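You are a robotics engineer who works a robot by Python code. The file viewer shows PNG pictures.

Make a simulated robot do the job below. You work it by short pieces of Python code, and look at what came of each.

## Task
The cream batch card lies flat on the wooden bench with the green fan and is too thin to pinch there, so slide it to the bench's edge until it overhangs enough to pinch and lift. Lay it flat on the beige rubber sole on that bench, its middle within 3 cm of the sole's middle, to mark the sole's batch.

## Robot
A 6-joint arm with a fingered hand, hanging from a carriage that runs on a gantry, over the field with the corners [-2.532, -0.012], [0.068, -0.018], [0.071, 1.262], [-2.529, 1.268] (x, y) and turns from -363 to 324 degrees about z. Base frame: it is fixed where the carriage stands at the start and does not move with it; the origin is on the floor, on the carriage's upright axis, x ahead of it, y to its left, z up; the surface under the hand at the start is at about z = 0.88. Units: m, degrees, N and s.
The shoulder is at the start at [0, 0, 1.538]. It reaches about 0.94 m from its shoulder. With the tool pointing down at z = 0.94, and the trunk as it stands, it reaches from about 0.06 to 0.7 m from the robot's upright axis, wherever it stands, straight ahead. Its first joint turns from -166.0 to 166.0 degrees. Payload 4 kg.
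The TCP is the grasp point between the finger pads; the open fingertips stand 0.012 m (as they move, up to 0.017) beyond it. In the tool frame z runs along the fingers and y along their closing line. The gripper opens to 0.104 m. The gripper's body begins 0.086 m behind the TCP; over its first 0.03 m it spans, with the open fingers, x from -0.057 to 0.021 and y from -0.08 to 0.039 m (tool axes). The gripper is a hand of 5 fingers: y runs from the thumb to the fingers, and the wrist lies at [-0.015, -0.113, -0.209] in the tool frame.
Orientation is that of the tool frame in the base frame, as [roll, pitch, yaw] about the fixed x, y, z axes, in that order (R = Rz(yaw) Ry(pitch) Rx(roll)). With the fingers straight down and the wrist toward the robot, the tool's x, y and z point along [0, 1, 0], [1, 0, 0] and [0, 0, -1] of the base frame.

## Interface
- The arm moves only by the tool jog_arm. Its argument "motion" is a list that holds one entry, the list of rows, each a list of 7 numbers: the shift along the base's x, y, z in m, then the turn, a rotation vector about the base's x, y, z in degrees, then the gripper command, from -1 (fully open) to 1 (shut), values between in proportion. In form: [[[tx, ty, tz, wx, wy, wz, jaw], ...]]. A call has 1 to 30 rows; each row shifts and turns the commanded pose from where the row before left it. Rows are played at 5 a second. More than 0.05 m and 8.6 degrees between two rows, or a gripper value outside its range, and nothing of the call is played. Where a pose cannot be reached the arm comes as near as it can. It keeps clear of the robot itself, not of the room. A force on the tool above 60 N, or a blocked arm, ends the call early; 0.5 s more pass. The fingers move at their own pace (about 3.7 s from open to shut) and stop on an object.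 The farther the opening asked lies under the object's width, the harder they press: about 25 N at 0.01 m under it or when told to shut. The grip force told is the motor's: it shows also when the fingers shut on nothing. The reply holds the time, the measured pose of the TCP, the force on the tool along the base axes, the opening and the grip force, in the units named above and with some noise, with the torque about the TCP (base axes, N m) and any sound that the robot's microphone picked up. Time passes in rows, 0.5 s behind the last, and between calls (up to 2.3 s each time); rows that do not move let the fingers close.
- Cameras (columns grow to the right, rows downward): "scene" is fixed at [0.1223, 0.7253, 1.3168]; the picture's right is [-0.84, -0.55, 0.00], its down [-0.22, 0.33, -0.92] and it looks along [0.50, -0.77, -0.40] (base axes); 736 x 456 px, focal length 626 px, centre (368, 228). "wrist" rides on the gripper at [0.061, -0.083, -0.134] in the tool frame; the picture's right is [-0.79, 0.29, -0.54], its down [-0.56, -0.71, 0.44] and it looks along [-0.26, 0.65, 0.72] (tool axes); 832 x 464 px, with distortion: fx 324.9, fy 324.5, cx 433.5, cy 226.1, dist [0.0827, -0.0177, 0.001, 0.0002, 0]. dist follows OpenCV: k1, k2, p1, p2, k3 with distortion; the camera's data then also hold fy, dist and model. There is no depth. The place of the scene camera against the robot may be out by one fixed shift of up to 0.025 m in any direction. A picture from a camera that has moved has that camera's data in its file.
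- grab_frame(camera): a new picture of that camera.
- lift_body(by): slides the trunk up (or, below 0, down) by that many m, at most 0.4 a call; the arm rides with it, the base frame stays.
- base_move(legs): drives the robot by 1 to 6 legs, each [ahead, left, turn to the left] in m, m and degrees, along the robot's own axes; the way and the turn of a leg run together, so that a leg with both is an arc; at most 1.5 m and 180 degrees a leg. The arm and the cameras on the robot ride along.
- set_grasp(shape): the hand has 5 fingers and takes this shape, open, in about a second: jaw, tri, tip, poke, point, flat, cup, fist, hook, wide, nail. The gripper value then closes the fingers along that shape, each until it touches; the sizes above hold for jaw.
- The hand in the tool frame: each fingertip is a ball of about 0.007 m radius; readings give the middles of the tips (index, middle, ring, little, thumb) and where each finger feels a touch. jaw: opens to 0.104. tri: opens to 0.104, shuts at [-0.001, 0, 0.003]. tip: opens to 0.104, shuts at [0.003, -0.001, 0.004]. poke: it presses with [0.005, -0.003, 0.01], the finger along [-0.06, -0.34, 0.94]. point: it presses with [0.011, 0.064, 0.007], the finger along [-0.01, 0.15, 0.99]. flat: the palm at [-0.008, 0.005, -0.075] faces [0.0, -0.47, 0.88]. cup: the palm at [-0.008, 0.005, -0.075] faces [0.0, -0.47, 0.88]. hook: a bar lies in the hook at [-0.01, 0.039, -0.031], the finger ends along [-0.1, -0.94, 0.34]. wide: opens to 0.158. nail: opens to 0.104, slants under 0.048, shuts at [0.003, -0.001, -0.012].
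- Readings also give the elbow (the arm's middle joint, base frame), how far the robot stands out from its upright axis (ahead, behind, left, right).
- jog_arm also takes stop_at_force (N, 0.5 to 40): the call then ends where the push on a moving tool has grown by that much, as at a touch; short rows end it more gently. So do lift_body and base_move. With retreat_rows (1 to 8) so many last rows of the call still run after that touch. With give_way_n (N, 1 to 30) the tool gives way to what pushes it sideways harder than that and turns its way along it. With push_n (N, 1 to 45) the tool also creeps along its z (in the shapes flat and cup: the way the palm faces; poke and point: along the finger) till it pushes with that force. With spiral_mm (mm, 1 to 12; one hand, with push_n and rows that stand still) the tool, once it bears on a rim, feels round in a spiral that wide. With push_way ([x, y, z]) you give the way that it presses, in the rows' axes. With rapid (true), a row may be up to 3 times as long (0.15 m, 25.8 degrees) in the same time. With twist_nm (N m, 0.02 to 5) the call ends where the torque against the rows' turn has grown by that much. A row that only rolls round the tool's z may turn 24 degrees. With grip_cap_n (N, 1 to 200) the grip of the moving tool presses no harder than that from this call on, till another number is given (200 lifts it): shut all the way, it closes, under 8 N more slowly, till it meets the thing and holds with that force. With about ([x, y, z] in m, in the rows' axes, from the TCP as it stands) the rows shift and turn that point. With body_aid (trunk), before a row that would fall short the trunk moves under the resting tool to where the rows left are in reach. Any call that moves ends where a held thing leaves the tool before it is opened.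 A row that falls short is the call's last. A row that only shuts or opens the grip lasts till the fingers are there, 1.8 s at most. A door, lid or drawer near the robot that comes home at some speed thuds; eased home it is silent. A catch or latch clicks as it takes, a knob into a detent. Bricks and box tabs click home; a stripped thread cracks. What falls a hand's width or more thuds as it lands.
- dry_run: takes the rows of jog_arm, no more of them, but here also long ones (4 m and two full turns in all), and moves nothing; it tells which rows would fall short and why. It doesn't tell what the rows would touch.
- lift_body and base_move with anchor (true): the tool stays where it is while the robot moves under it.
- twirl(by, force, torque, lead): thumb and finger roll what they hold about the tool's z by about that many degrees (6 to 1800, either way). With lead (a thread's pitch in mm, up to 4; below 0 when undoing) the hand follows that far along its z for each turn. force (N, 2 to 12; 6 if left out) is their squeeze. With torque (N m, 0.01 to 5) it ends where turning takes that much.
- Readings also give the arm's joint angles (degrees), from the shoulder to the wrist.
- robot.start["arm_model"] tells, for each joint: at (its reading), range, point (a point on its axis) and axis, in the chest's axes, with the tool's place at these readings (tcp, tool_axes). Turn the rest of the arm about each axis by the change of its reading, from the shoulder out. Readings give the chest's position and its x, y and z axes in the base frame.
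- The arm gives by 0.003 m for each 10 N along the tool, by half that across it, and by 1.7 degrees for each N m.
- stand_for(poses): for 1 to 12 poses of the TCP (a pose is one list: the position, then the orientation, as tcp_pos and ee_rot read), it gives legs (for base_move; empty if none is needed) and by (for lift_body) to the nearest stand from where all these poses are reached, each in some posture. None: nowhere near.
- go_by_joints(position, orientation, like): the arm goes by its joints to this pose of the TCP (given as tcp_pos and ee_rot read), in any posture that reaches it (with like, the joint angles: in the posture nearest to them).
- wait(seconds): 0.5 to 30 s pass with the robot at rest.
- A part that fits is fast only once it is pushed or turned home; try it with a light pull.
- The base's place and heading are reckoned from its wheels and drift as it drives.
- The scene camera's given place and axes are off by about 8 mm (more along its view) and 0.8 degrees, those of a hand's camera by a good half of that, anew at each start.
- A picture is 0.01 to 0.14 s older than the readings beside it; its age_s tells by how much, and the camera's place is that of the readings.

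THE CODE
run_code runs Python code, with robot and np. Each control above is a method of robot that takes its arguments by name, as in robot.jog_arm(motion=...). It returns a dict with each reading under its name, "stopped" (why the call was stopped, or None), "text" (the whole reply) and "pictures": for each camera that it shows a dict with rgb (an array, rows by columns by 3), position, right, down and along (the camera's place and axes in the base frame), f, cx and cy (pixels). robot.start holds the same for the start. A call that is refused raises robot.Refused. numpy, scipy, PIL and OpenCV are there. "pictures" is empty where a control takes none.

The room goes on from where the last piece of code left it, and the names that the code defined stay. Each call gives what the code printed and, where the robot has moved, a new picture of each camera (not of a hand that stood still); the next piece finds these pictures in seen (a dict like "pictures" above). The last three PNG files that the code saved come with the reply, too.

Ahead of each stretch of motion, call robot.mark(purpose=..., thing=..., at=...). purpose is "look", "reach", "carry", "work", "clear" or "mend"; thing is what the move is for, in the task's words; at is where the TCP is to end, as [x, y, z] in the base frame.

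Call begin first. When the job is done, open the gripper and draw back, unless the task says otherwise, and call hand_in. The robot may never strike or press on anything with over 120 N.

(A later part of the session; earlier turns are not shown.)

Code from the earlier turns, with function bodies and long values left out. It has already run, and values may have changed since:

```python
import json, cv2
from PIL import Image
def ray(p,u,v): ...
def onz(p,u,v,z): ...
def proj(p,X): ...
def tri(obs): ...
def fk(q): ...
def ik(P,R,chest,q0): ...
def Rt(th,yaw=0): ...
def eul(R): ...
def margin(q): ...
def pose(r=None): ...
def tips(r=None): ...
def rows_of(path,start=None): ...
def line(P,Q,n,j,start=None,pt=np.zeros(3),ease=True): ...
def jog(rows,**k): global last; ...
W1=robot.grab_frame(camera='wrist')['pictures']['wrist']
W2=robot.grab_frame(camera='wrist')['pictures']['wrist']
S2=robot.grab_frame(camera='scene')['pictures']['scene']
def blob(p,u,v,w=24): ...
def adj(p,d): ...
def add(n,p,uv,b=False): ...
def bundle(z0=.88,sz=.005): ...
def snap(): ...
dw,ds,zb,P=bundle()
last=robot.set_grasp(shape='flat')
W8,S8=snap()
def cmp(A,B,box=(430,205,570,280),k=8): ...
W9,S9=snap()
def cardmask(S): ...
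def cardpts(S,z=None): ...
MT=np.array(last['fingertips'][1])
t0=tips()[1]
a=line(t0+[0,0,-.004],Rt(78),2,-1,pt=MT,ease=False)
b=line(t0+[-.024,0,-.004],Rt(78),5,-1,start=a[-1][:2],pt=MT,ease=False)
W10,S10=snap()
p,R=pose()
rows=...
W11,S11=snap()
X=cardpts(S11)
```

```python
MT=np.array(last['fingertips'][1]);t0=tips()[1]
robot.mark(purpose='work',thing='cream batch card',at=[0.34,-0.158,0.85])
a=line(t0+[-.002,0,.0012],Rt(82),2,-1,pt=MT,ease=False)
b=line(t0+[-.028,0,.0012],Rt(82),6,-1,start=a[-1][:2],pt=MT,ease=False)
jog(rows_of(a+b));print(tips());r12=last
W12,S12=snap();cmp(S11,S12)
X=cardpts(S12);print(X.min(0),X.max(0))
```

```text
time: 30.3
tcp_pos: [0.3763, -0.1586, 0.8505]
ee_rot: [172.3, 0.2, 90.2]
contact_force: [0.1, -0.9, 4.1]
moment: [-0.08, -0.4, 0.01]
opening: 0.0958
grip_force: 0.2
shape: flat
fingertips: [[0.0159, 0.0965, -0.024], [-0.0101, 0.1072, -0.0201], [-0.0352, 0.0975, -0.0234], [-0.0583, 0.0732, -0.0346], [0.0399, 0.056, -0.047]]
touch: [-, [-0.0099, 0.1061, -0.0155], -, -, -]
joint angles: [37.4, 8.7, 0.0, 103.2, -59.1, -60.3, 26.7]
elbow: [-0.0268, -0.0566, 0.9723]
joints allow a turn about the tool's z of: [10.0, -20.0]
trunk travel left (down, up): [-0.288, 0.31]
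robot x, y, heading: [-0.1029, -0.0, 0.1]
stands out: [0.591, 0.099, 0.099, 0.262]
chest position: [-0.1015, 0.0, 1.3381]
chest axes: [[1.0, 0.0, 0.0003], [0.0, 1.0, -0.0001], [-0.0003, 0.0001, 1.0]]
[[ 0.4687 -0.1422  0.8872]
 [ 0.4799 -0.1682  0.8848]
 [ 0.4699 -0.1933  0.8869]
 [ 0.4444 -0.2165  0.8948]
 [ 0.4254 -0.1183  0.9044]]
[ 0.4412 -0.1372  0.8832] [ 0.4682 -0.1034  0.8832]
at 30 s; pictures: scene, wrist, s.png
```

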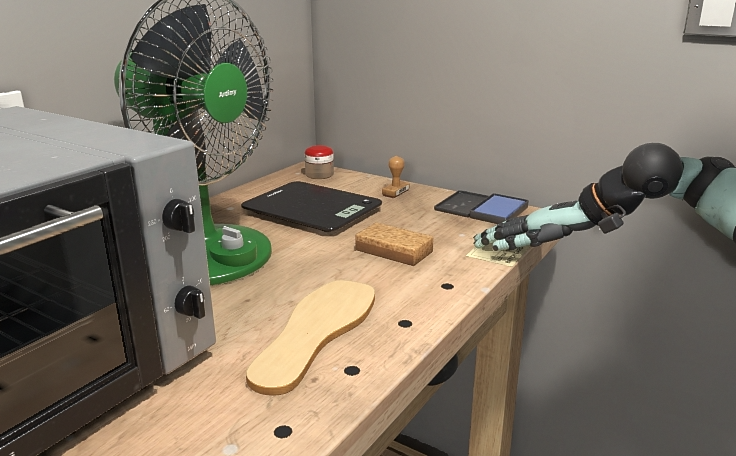

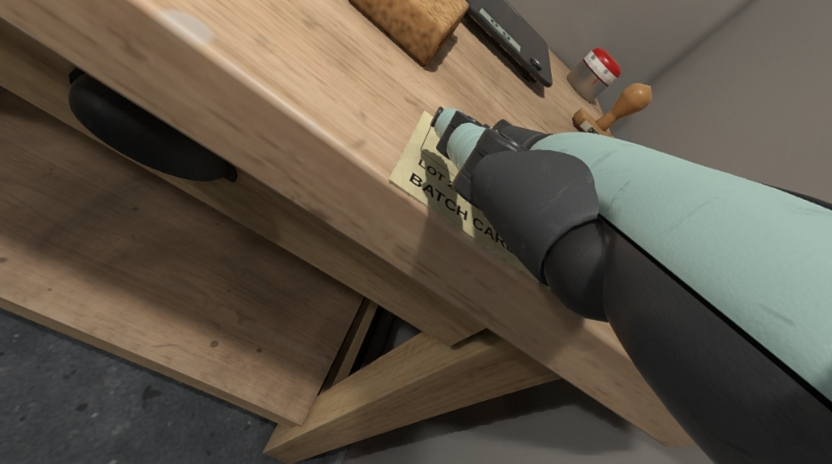

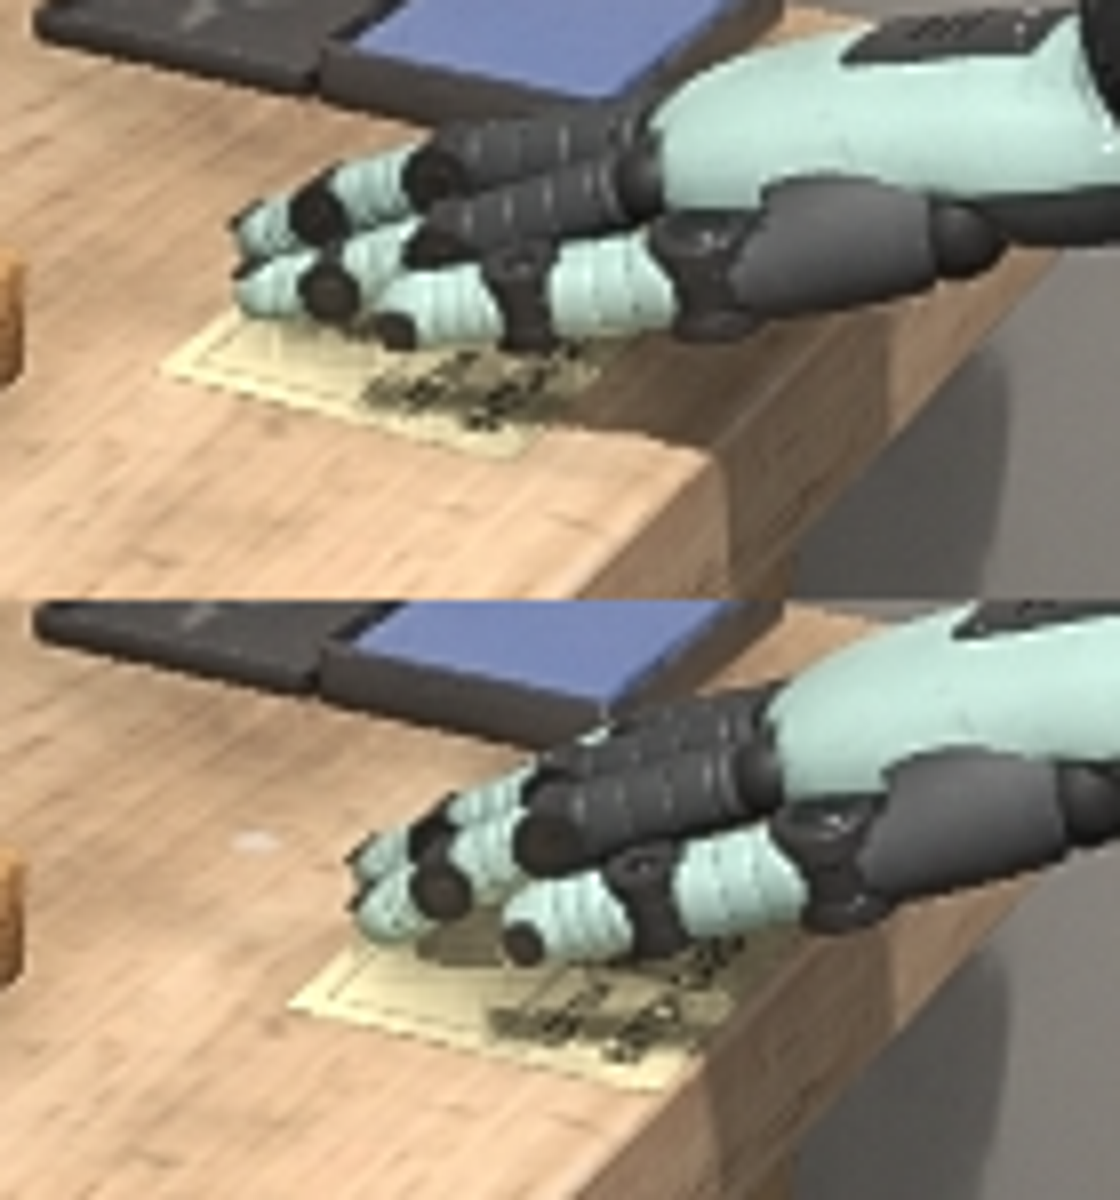

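```python
w=adj(W12,dw)
print([onz(w,*c,zb) for c in[(424,111),(389,179),(548,287)]])
p,R=pose()
jog([[-d,0,0,0,0,0,-1] for d in(.003,.005,.005,.005,.005,.004,.002)]);print(tips());r13=last
W13,S13=snap();cmp(S12,S13)
X=cardpts(S13);print(X.min(0),X.max(0))
Image.fromarray(W13['rgb']).crop((300,60,700,400)).resize((1200,1020),Image.BICUBIC).save('w.png')
```

```text
[array([ 0.4719, -0.1036,  0.8832]), array([ 0.3957, -0.1068,  0.8832]), array([ 0.4006, -0.2087,  0.8832])]
time: 32.2
tcp_pos: [0.347, -0.1577, 0.8519]
ee_rot: [172.3, 0.2, 90.1]
contact_force: [2.0, -0.2, 4.3]
moment: [-0.07, -0.36, 0.04]
opening: 0.0958
grip_force: 0.1
shape: flat
fingertips: [[0.0159, 0.0965, -0.024], [-0.01, 0.1047, -0.0211], [-0.0352, 0.0975, -0.0234], [-0.0591, 0.0731, -0.0331], [0.0399, 0.056, -0.047]]
touch: [-, [-0.0103, 0.1054, -0.0149], -, -, -]
joint angles: [41.0, 5.8, 0.0, 107.5, -65.8, -59.7, 30.7]
elbow: [-0.0419, -0.0508, 0.9694]
joints allow a turn about the tool's z of: [10.0, -10.0]
trunk travel left (down, up): [-0.288, 0.31]
robot x, y, heading: [-0.1029, -0.0, 0.1]
stands out: [0.562, 0.1, 0.1, 0.267]
chest position: [-0.1013, 0.0, 1.3381]
chest axes: [[1.0, 0.0, 0.0005], [0.0, 1.0, -0.0001], [-0.0005, 0.0001, 1.0]]
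[[ 0.4394 -0.1415  0.8886]
 [ 0.4479 -0.1674  0.8869]
 [ 0.4405 -0.1926  0.8883]
 [ 0.4151 -0.2165  0.8947]
 [ 0.3961 -0.1175  0.9058]]
[ 0.4043 -0.132   0.8832] [ 0.4384 -0.104   0.8832]
at 32 s; pictures: scene, wrist, s.png, w.png
```

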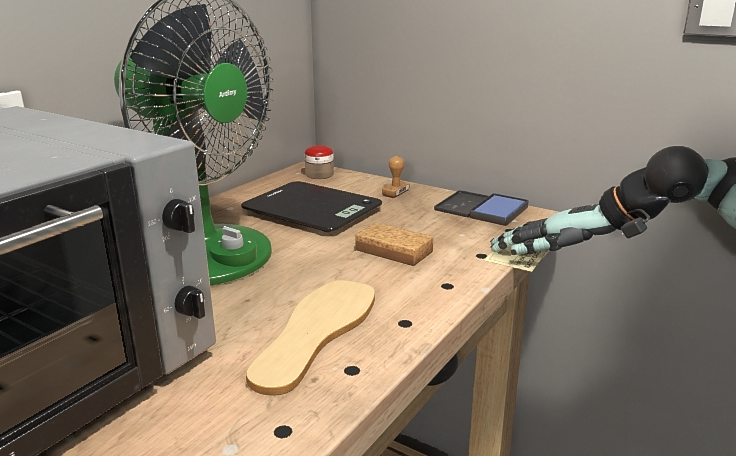

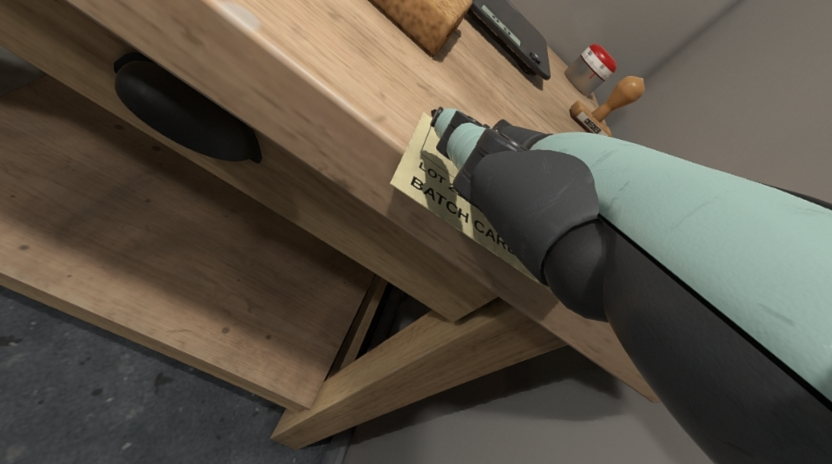

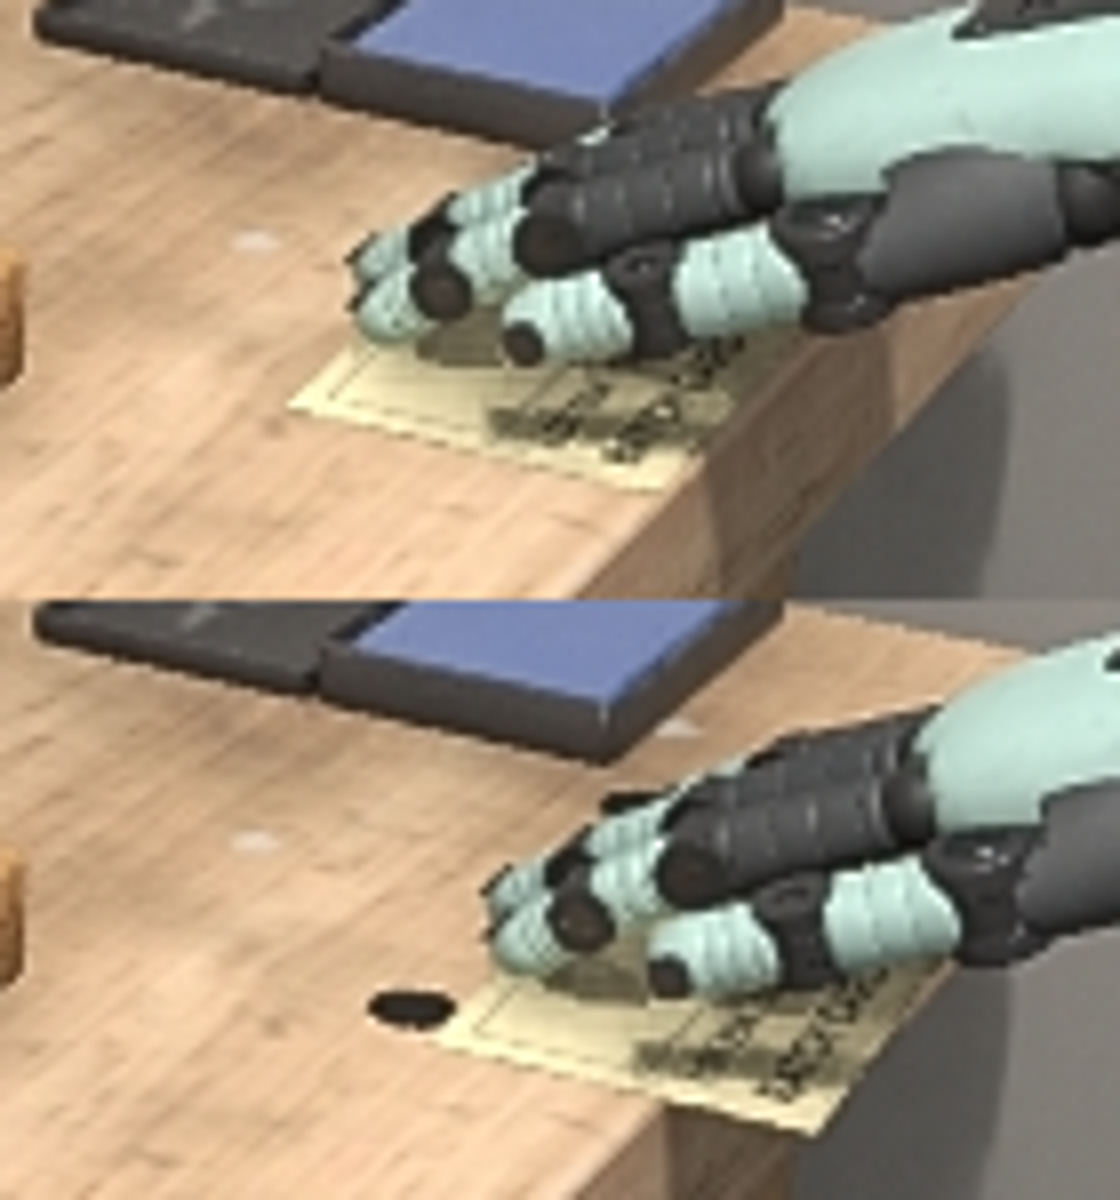

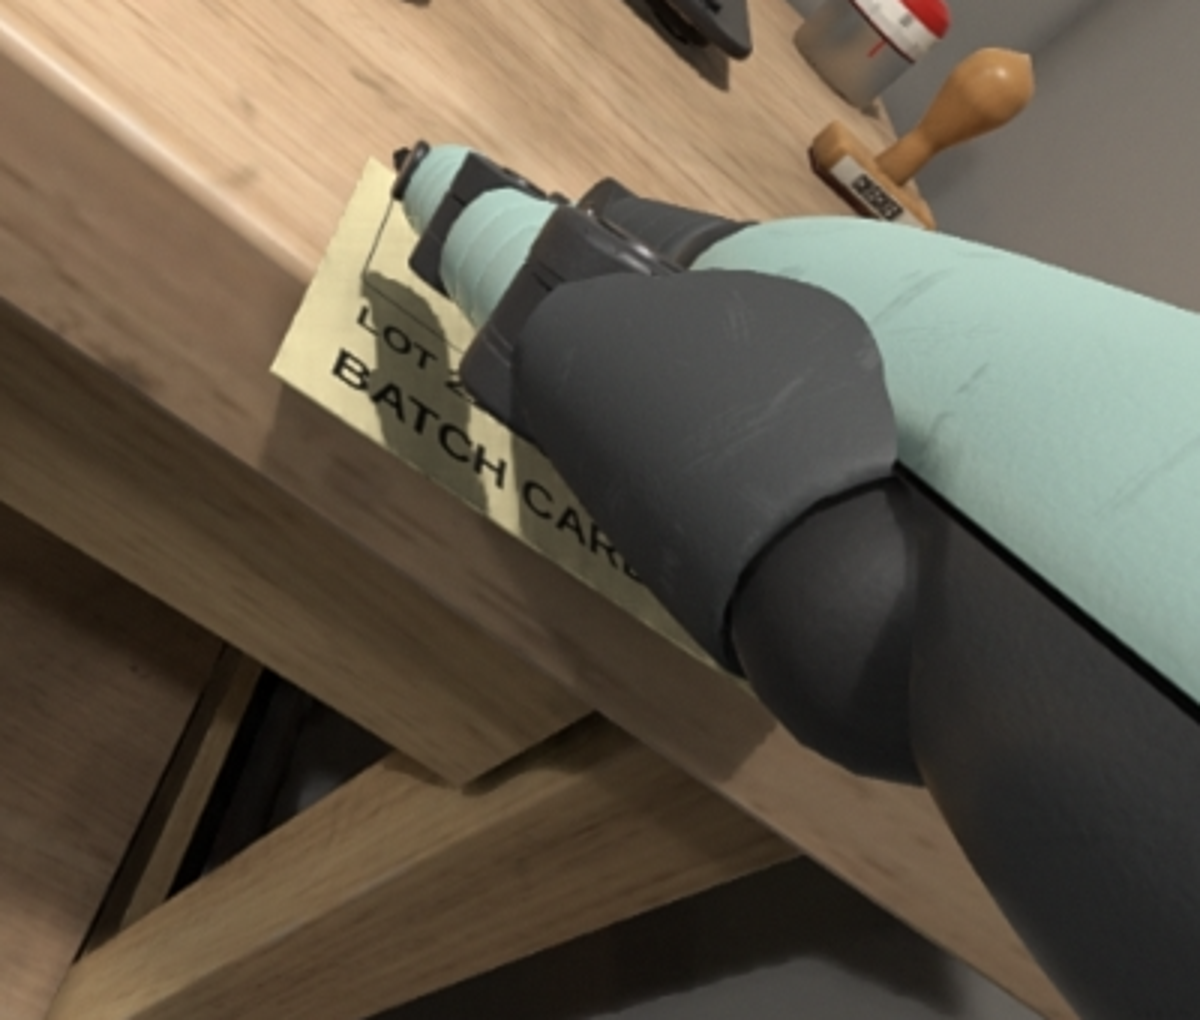

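```python
p,R=pose()
robot.mark(purpose='reach',thing='cream batch card',at=[0.377,-0.168,0.885])
a=[(p+[.001,0,.005],R,-1),(p+[.002,0,.012],R,-1),(p+[.002,0,.022],R,-1)]
b=line([.322,-.167,.888],Rt(48),7,-1,start=a[-1][:2])
rows=rows_of(a+b);print(robot.dry_run(motion=[rows])['text'])
jog(rows)
last=robot.set_grasp(shape='tri');print(last['text']);print(tips());r14=last
W14,S14=snap()
Image.fromarray(S14['rgb']).crop((440,170,680,340)).resize((1200,850),Image.BICUBIC).save('s.png')
Image.fromarray(W14['rgb']).resize((1664,928),Image.BICUBIC).save('w.png')
```

```text
every row is in reach
fingertips at the last pose, as now bent (base frame): [[0.377, -0.153, 0.966], [0.387, -0.178, 0.97], [0.378, -0.203, 0.967], [0.354, -0.227, 0.957], [0.332, -0.127, 0.957]]
time: 34.7
tcp_pos: [0.3211, -0.1683, 0.8846]
ee_rot: [138.5, -0.3, 89.9]
contact_force: [-1.2, -0.2, -0.3]
moment: [-0.02, 0.01, 0.02]
opening: 0.0958
grip_force: 0.1
shape: flat
fingertips: [[0.0159, 0.0965, -0.024], [-0.01, 0.1047, -0.0211], [-0.0352, 0.0975, -0.0234], [-0.0596, 0.0728, -0.034], [0.0399, 0.056, -0.047]]
joint angles: [56.9, -9.9, 0.0, 108.4, -58.7, -16.1, 7.7]
elbow: [-0.1172, 0.025, 0.9615]
joints allow a turn about the tool's z of: [90.0, -30.0]
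trunk travel left (down, up): [-0.288, 0.31]
robot x, y, heading: [-0.1029, -0.0, 0.1]
stands out: [0.497, 0.098, 0.098, 0.235]
chest position: [-0.1018, 0.0, 1.3381]
chest axes: [[1.0, 0.0, 0.0], [0.0, 1.0, 0.0], [0.0, 0.0, 1.0]]
time: 35.6
tcp_pos: [0.3212, -0.1685, 0.8848]
ee_rot: [138.6, -0.3, 90.0]
contact_force: [-0.2, 0.4, 0.1]
moment: [0.03, -0.02, 0.02]
opening: 0.0983
grip_force: 0.0
shape: tri
fingertips: [[0.0109, 0.0613, 0.0021], [-0.01, 0.0612, 0.0039], [-0.026, -0.0065, -0.0519], [-0.0416, -0.0101, -0.0562], [0.0088, -0.0537, 0.0039]]
joint angles: [56.9, -9.8, 0.0, 108.4, -58.7, -16.2, 7.7]
elbow: [-0.1172, 0.025, 0.9615]
trunk travel left (down, up): [-0.288, 0.31]
robot x, y, heading: [-0.1029, -0.0, 0.1]
stands out: [0.48, 0.098, 0.098, 0.23]
chest position: [-0.1018, 0.0, 1.3381]
chest axes: [[1.0, 0.0, 0.0], [0.0, 1.0, 0.0], [0.0, 0.0, 1.0]]
[[ 0.3686 -0.1578  0.9238]
 [ 0.3697 -0.1787  0.9223]
 [ 0.282  -0.1947  0.9193]
 [ 0.2765 -0.2103  0.9201]
 [ 0.2835 -0.1595  0.8464]]
at 36 s; pictures: scene, wrist, s.png, w.png
```

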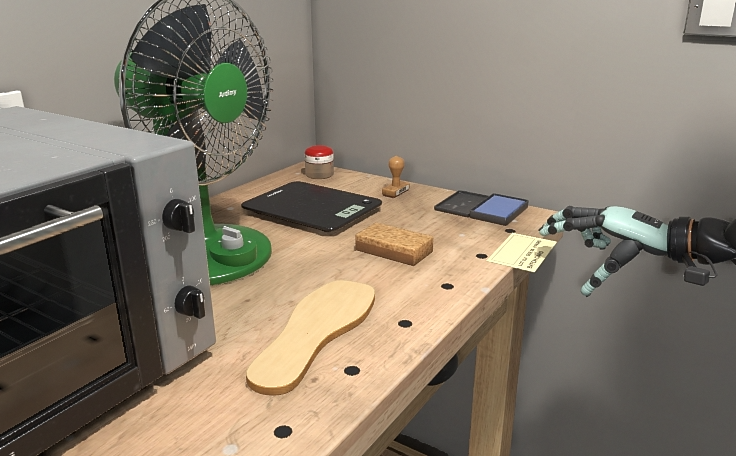

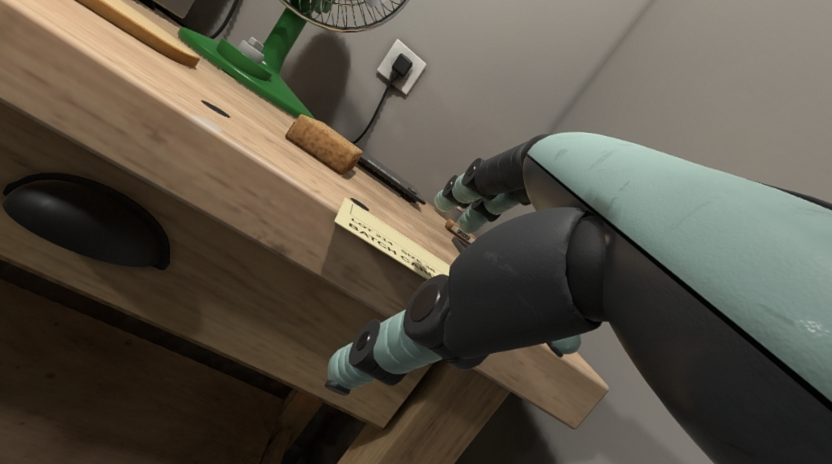

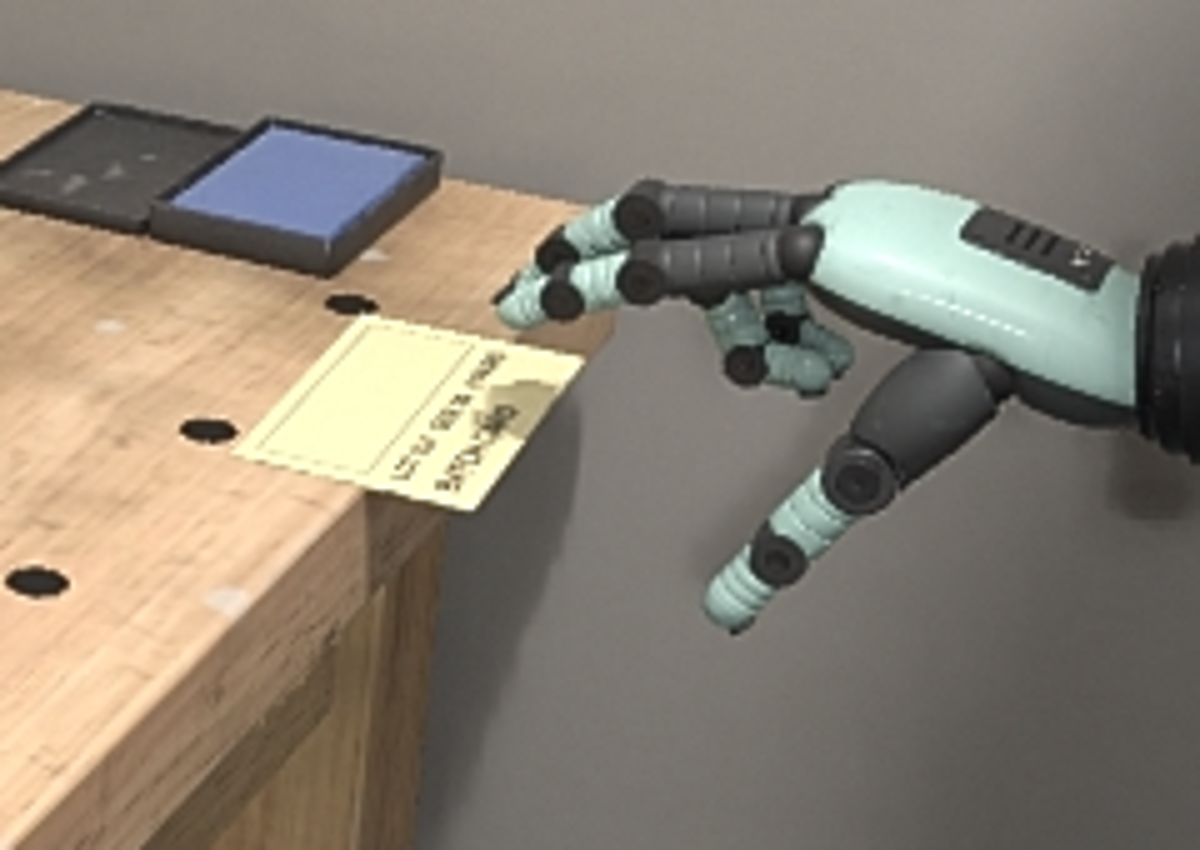

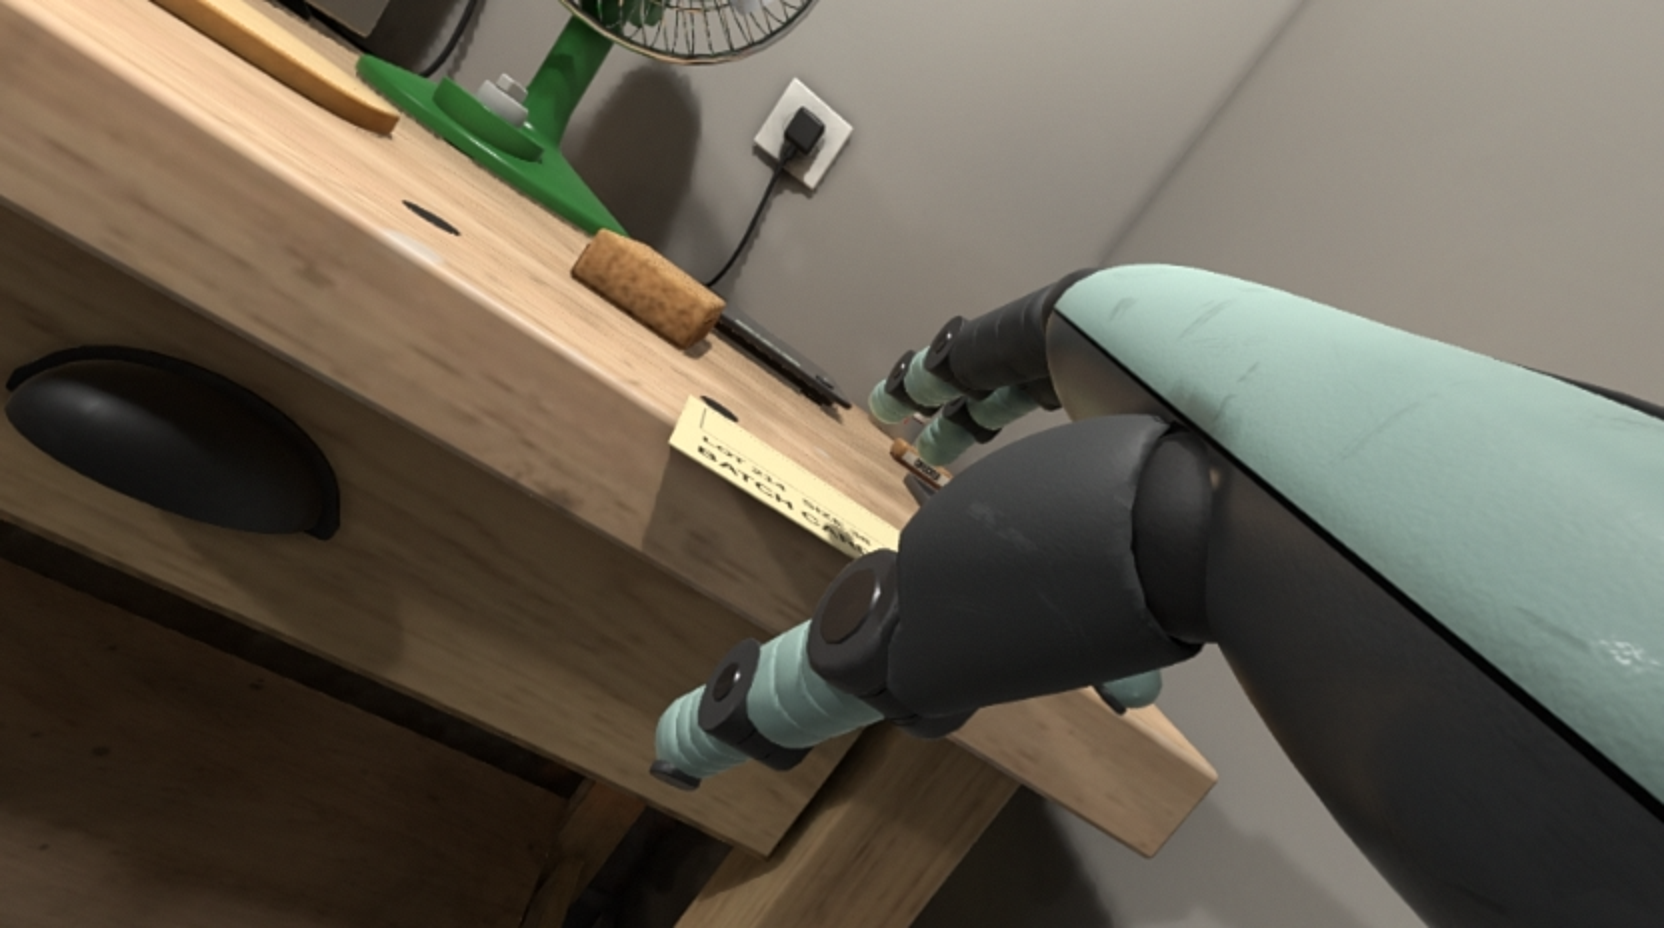

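```python
cs=[(440+x/5-.5,170+y/5-.5) for x,y in[(229,453),(358,314),(587,357),(473,513)]]
C=np.array([onz(adj(S14,ds),*c,zb) for c in cs]);print(C,C.mean(0))
print(tri([(adj(S14,ds),*cs[3]),(adj(W14,dw),667/2-.4,441/2-.4)]),tri([(adj(S14,ds),*cs[0]),(adj(W14,dw),690/2-.4,394/2-.4)]))
PP=np.array([0,0,.0035])
Rp=Rt(13)
path=line([.374,-.168,.885],Rp,13,0,pt=PP)
path=[(p_,R_,min(.4,-1+.125*(i+1))) for i,(p_,R_,j) in enumerate(path)]
rows=rows_of(path);d=robot.dry_run(motion=[rows]);print(d['text'])
if d['text'].startswith('every'):
    jog(rows);print(tips());r15=last
    W15,S15=snap()
    Image.fromarray(S15['rgb']).crop((440,190,680,360)).resize((1200,850),Image.BICUBIC).save('s.png')
    Image.fromarray(W15['rgb']).resize((1664,928),Image.BICUBIC).save('w.png')
```

```text
[[ 0.4349 -0.1038  0.8832]
 [ 0.4416 -0.2297  0.8832]
 [ 0.3649 -0.2374  0.8832]
 [ 0.3577 -0.1058  0.8832]] [ 0.3998 -0.1692  0.8832]
(array([ 0.358 , -0.1067,  0.8827]), [np.float64(2.0560729130267047e-05), np.float64(2.0560729130217615e-05)]) (array([ 0.4346, -0.1031,  0.8832]), [np.float64(0.00032257037314132426), np.float64(0.00032257037314122993)])
every row is in reach
fingertips at the last pose, as now bent (base frame): [[0.386, -0.156, 0.945], [0.388, -0.177, 0.944], [0.318, -0.193, 0.891], [0.313, -0.209, 0.889], [0.362, -0.159, 0.833]]
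time: 38.7
tcp_pos: [0.3703, -0.1667, 0.8855]
ee_rot: [103.4, 0.2, 90.1]
contact_force: [0.4, 0.2, -1.0]
moment: [0.0, -0.02, 0.01]
opening: 0.0298
grip_force: 0.1
shape: tri
fingertips: [[0.0069, 0.0206, 0.0031], [-0.0101, 0.0206, 0.0044], [-0.0257, -0.0082, -0.0559], [-0.0418, -0.0108, -0.0616], [-0.0002, -0.0207, 0.0025]]
joint angles: [49.9, 1.0, 0.0, 67.5, -60.2, 36.1, -20.5]
elbow: [-0.0728, -0.0334, 0.9583]
joints allow a turn about the tool's z of: [150.0, -30.0]
trunk travel left (down, up): [-0.288, 0.31]
robot x, y, heading: [-0.1029, -0.0, 0.1]
stands out: [0.49, 0.1, 0.1, 0.253]
chest position: [-0.1018, 0.0, 1.3381]
chest axes: [[1.0, 0.0, 0.0], [0.0, 1.0, 0.0], [0.0, 0.0, 1.0]]
[[ 0.3781 -0.1597  0.9048]
 [ 0.3794 -0.1767  0.9046]
 [ 0.3141 -0.1925  0.8906]
 [ 0.3079 -0.2086  0.8894]
 [ 0.3679 -0.167   0.8648]]
at 39 s; pictures: scene, wrist, s.png, w.png
```

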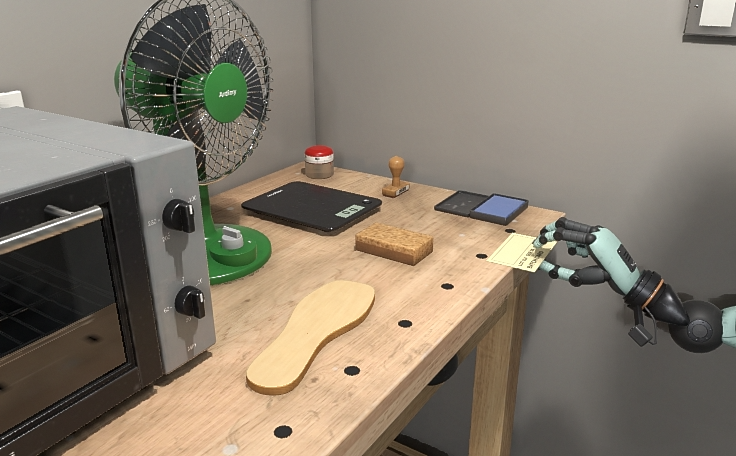

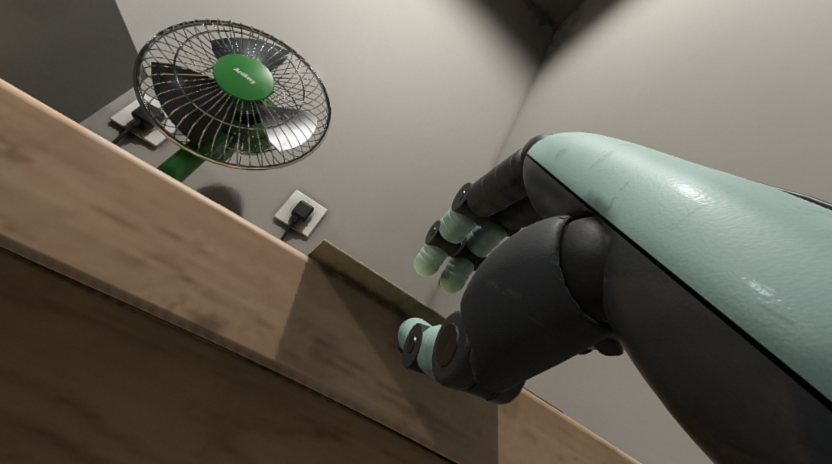

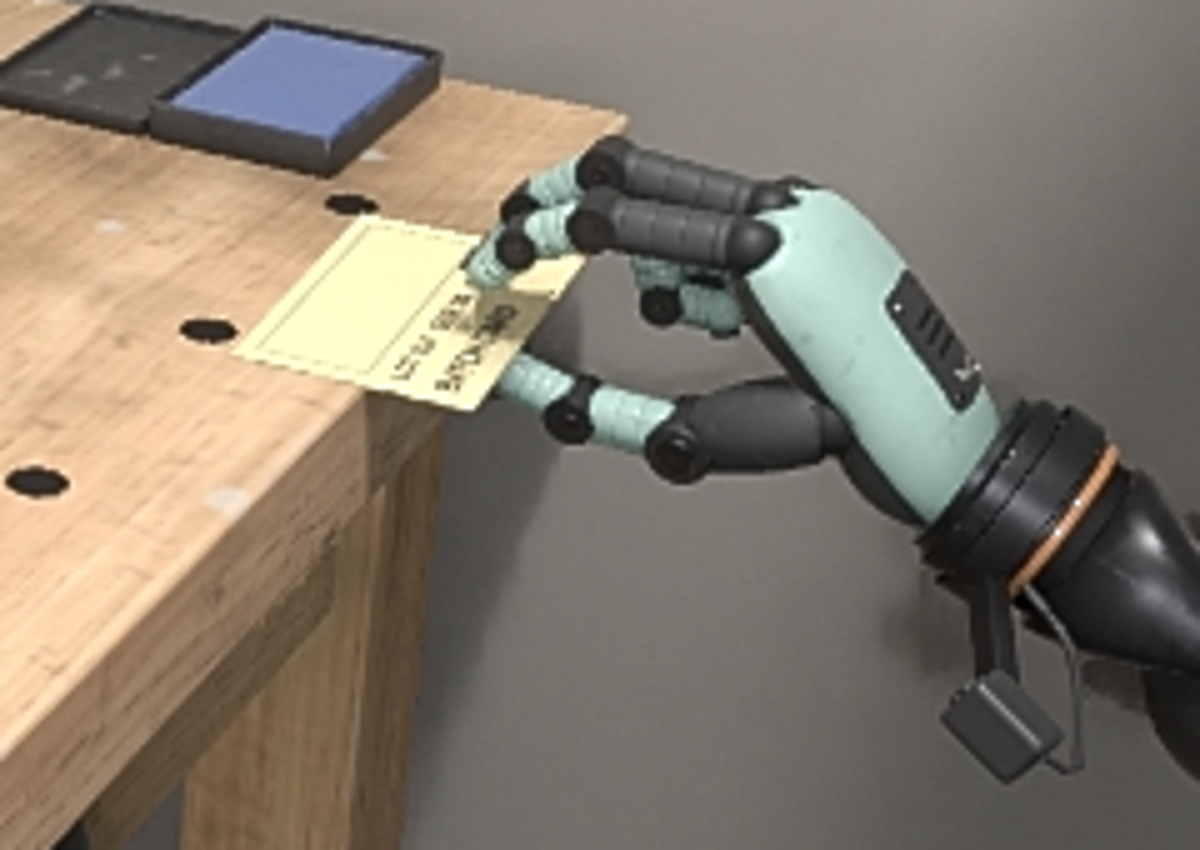

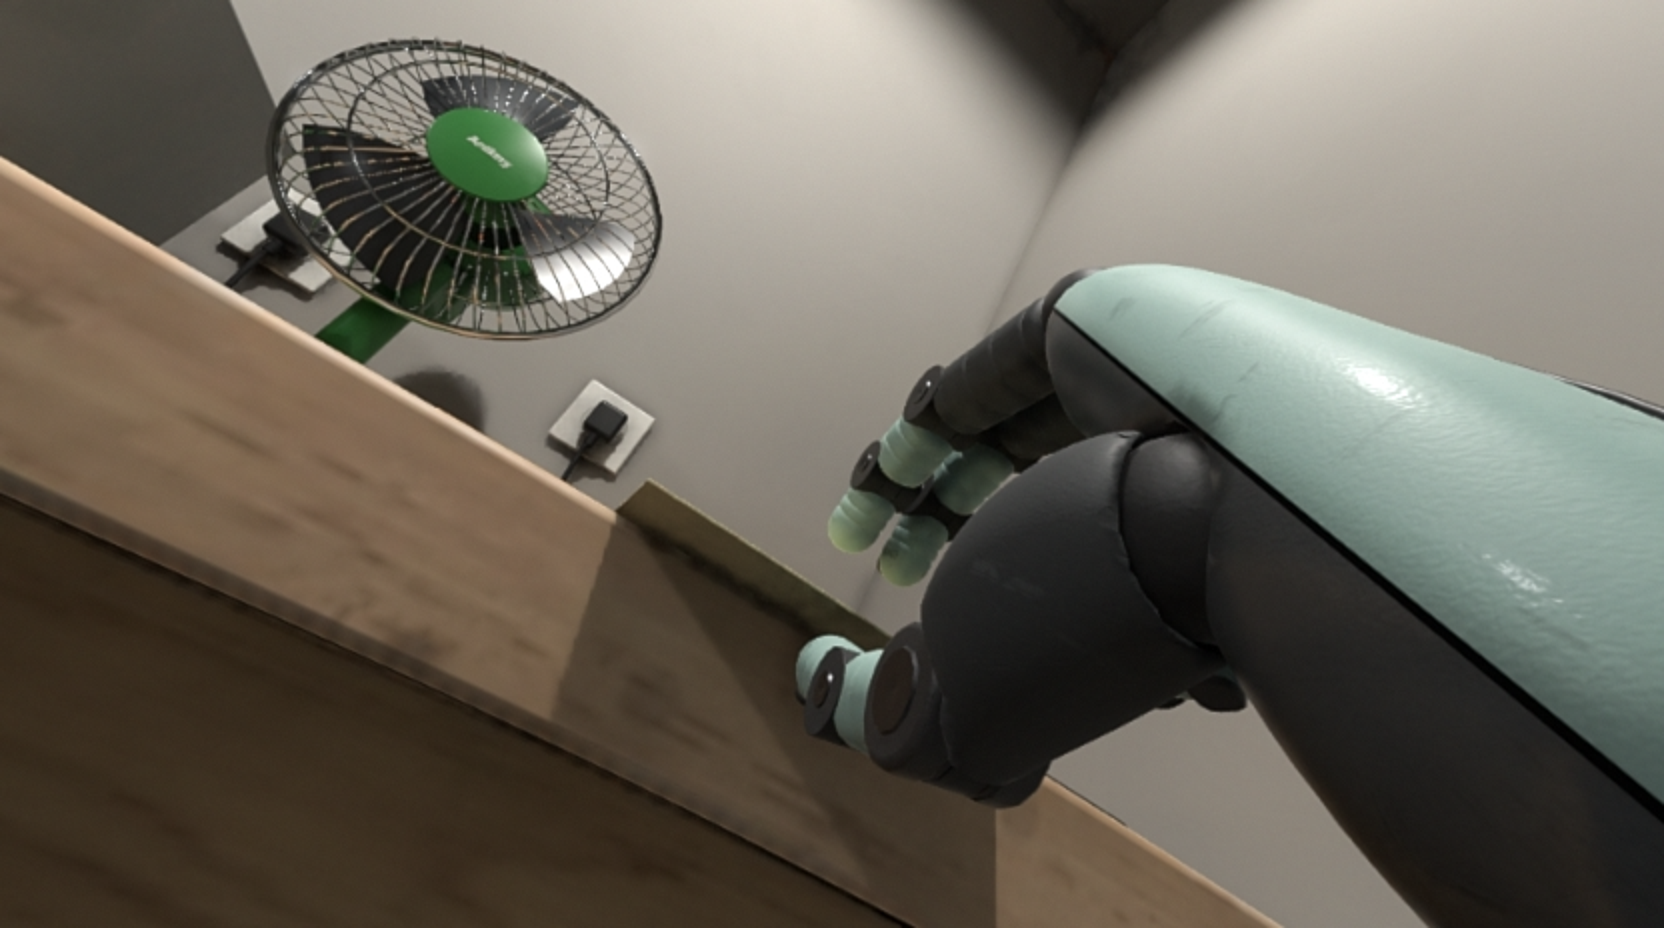

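```python
print(tri([(adj(S14,ds),*cs[3]),(adj(W15,dw),649/2-.4,479/2-.4)]))
rows=[[.002,-.0005,0,0,0,0,.5],[.002,-.0005,0,0,0,0,.62],[0,0,0,0,0,0,1],[0,0,0,0,0,0,1]]
jog(rows,grip_cap_n=6);print(tips());r16=last
W16,S16=snap()
Image.fromarray(S16['rgb']).crop((440,190,680,360)).resize((1200,850),Image.BICUBIC).save('s.png')
Image.fromarray(W16['rgb']).crop((250,160,600,420)).resize((1400,1040),Image.BICUBIC).save('w.png')
```

```text
(array([ 0.3594, -0.1089,  0.8795]), [np.float64(0.0019378119536882892), np.float64(0.0019378119536881914)])
time: 41.2
tcp_pos: [0.3745, -0.1687, 0.8855]
ee_rot: [103.3, 0.3, 90.1]
contact_force: [0.4, 0.0, 0.4]
mean force: [-0.28, 0.22, 0.47]
moment: [0.0, -0.04, 0.01]
opening: 0.0006
grip_force: 6.1
shape: tri
fingertips: [[0.006, 0.0053, 0.0026], [-0.0109, 0.0052, 0.0026], [-0.0254, -0.0067, -0.0614], [-0.0414, -0.0102, -0.0674], [0.0001, -0.0086, 0.002]]
touch: [[0.0066, 0.0005, 0.0043], [-0.0113, -0.0009, 0.0047], -, -, [-0.0003, -0.0016, 0.001]]
joint angles: [49.3, 1.6, 0.0, 67.0, -59.6, 36.3, -20.4]
elbow: [-0.0712, -0.0344, 0.963]
joints allow a turn about the tool's z of: [150.0, -30.0]
trunk travel left (down, up): [-0.288, 0.31]
robot x, y, heading: [-0.1029, -0.0, 0.1]
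stands out: [0.491, 0.1, 0.1, 0.254]
chest position: [-0.1018, 0.0, 1.3381]
chest axes: [[1.0, 0.0, 0.0], [0.0, 1.0, 0.0], [0.0, 0.0, 1.0]]
[[ 0.3782 -0.1627  0.89  ]
 [ 0.3782 -0.1796  0.89  ]
 [ 0.3132 -0.1942  0.8932]
 [ 0.3066 -0.2102  0.8913]
 [ 0.3745 -0.1686  0.8767]]
at 41 s; pictures: scene, wrist, s.png, w.png
```

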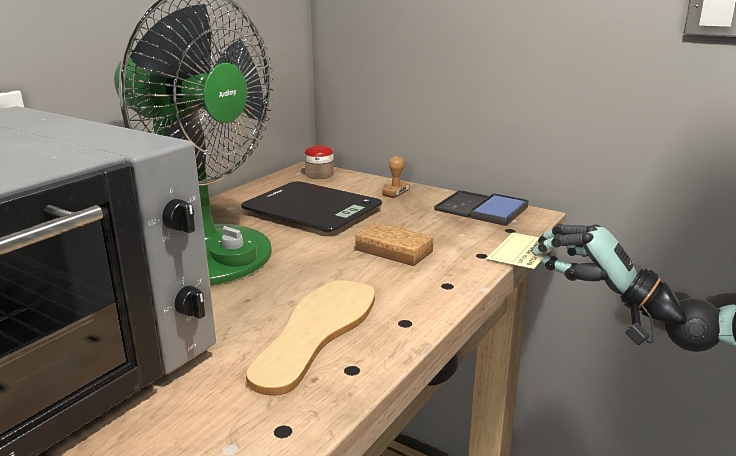

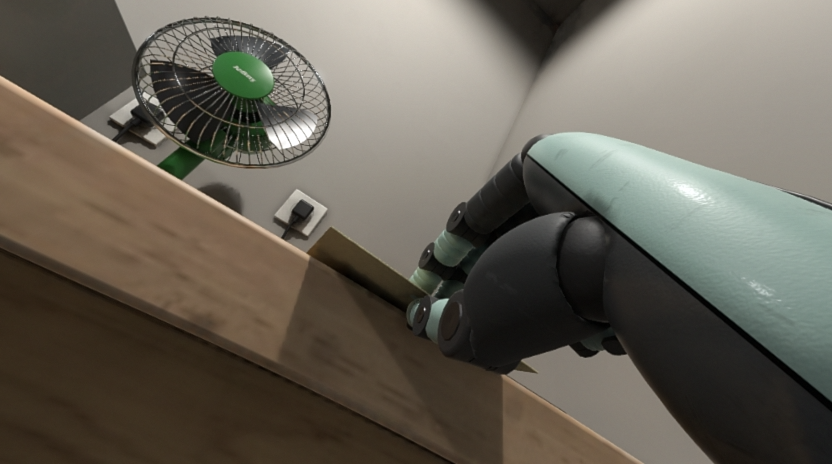

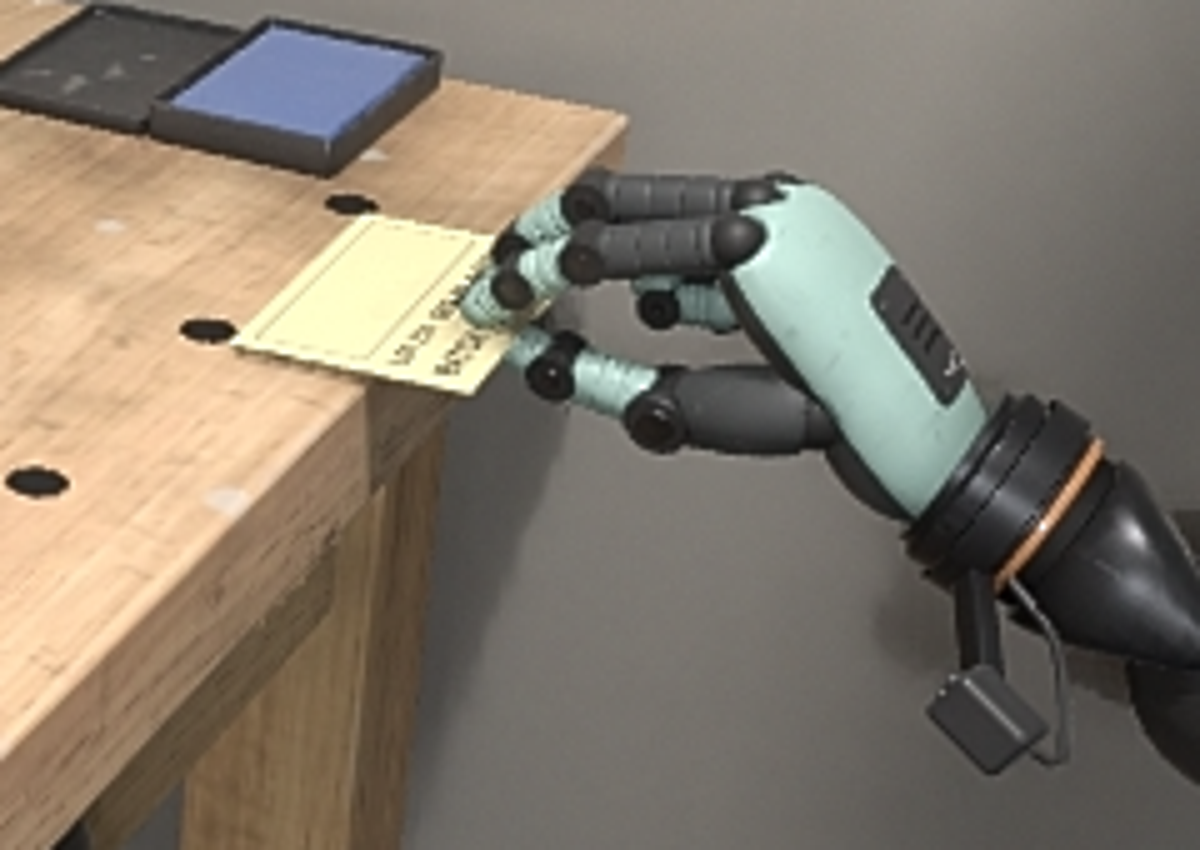

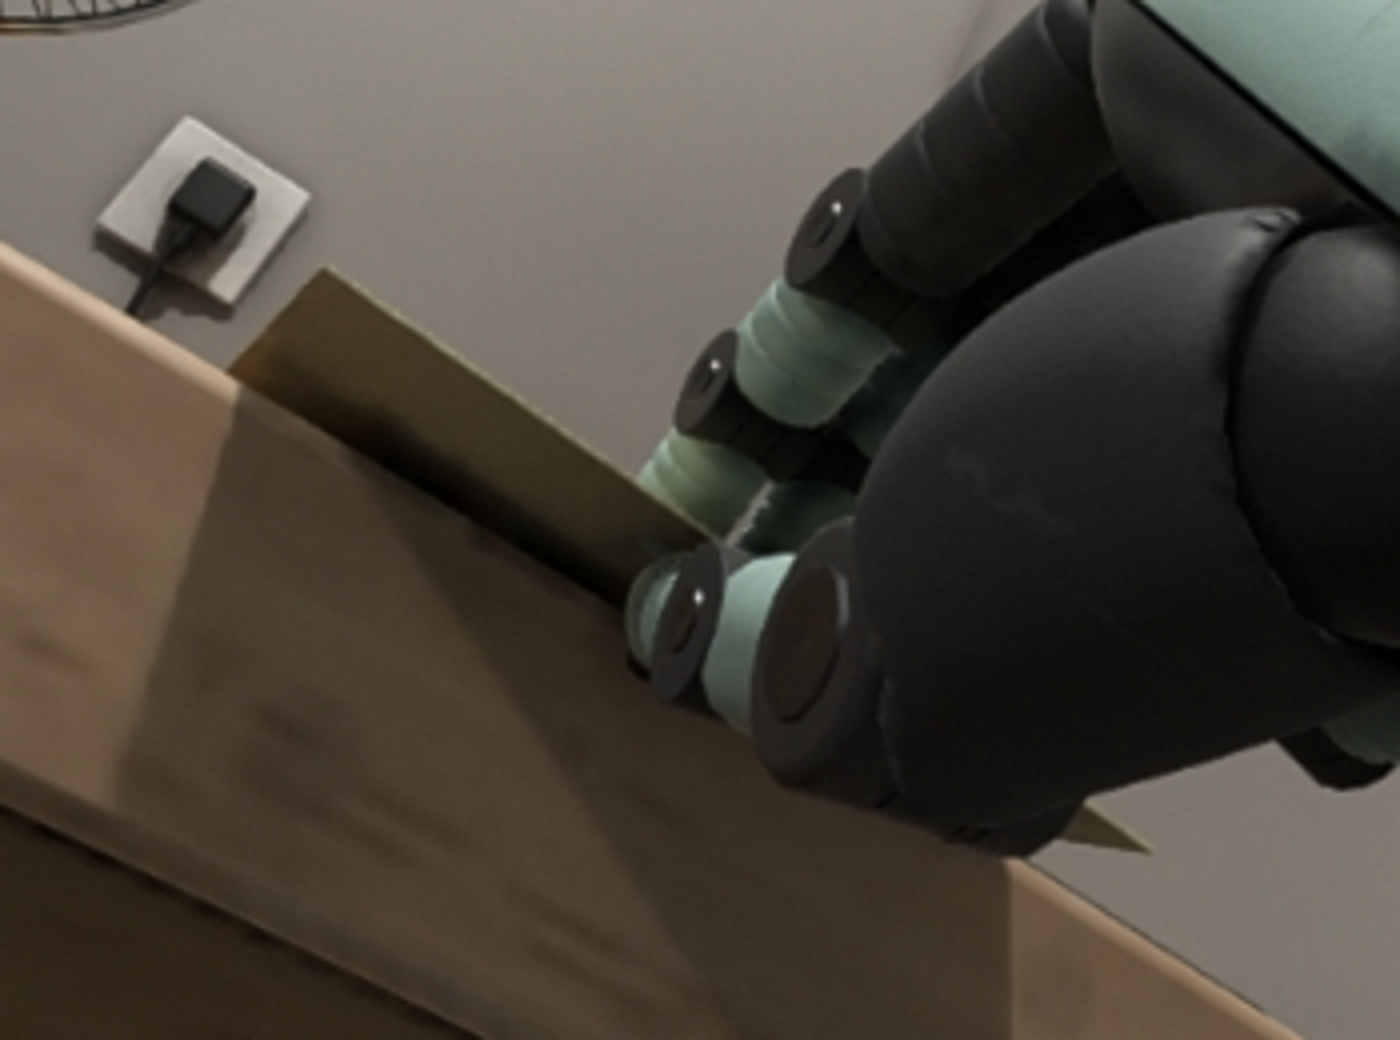

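```python
def topview(p,z,x0=.38,x1=.70,y0=.02,y1=.40,k=3000):
    xs=np.arange(x1,x0,-1/k);ys=np.arange(y1,y0,-1/k);Y,X=np.meshgrid(ys,xs)
    uv=proj(p,np.c_[X.ravel(),Y.ravel(),np.full(X.size,z)]).reshape(*X.shape,2).astype(np.float32)
    a=cv2.remap(p['rgb'],uv[...,0],uv[...,1],cv2.INTER_CUBIC)
    for x in np.arange(.4,x1,.05):
        r=int((x1-x)*k);cv2.line(a,(0,r),(a.shape[1],r),(0,0,255),1);cv2.putText(a,'%.2f'%x,(2,r-3),0,.5,(0,0,255))
    for y in np.arange(.05,y1,.05):
        c=int((y1-y)*k);cv2.line(a,(c,0),(c,a.shape[0]),(0,0,255),1);cv2.putText(a,'%.2f'%y,(c+2,14),0,.5,(0,0,255))
    return a
q=adj(S2,ds)
B=onz(q,220+262/5-.5,250+727/5-.5,zb);d=ray(q,220+260/5-.5,250+689/5-.5)
t=np.linalg.norm((B-q['position'])[:2])/np.linalg.norm(d[:2]);print('sole thickness',(q['position']+t*d)[2]-zb)
zs=(q['position']+t*d)[2]
Image.fromarray(topview(q,zs)).save('t1.png')
a=topview(adj(W1,dw),zs);b=topview(adj(W2,dw),zs);a[:,740:]=b[:,740:]
Image.fromarray(a).save('t2.png')
```

```text
sole thickness 0.00982306343440853
at 41 s; pictures: t1.png, t2.png
```

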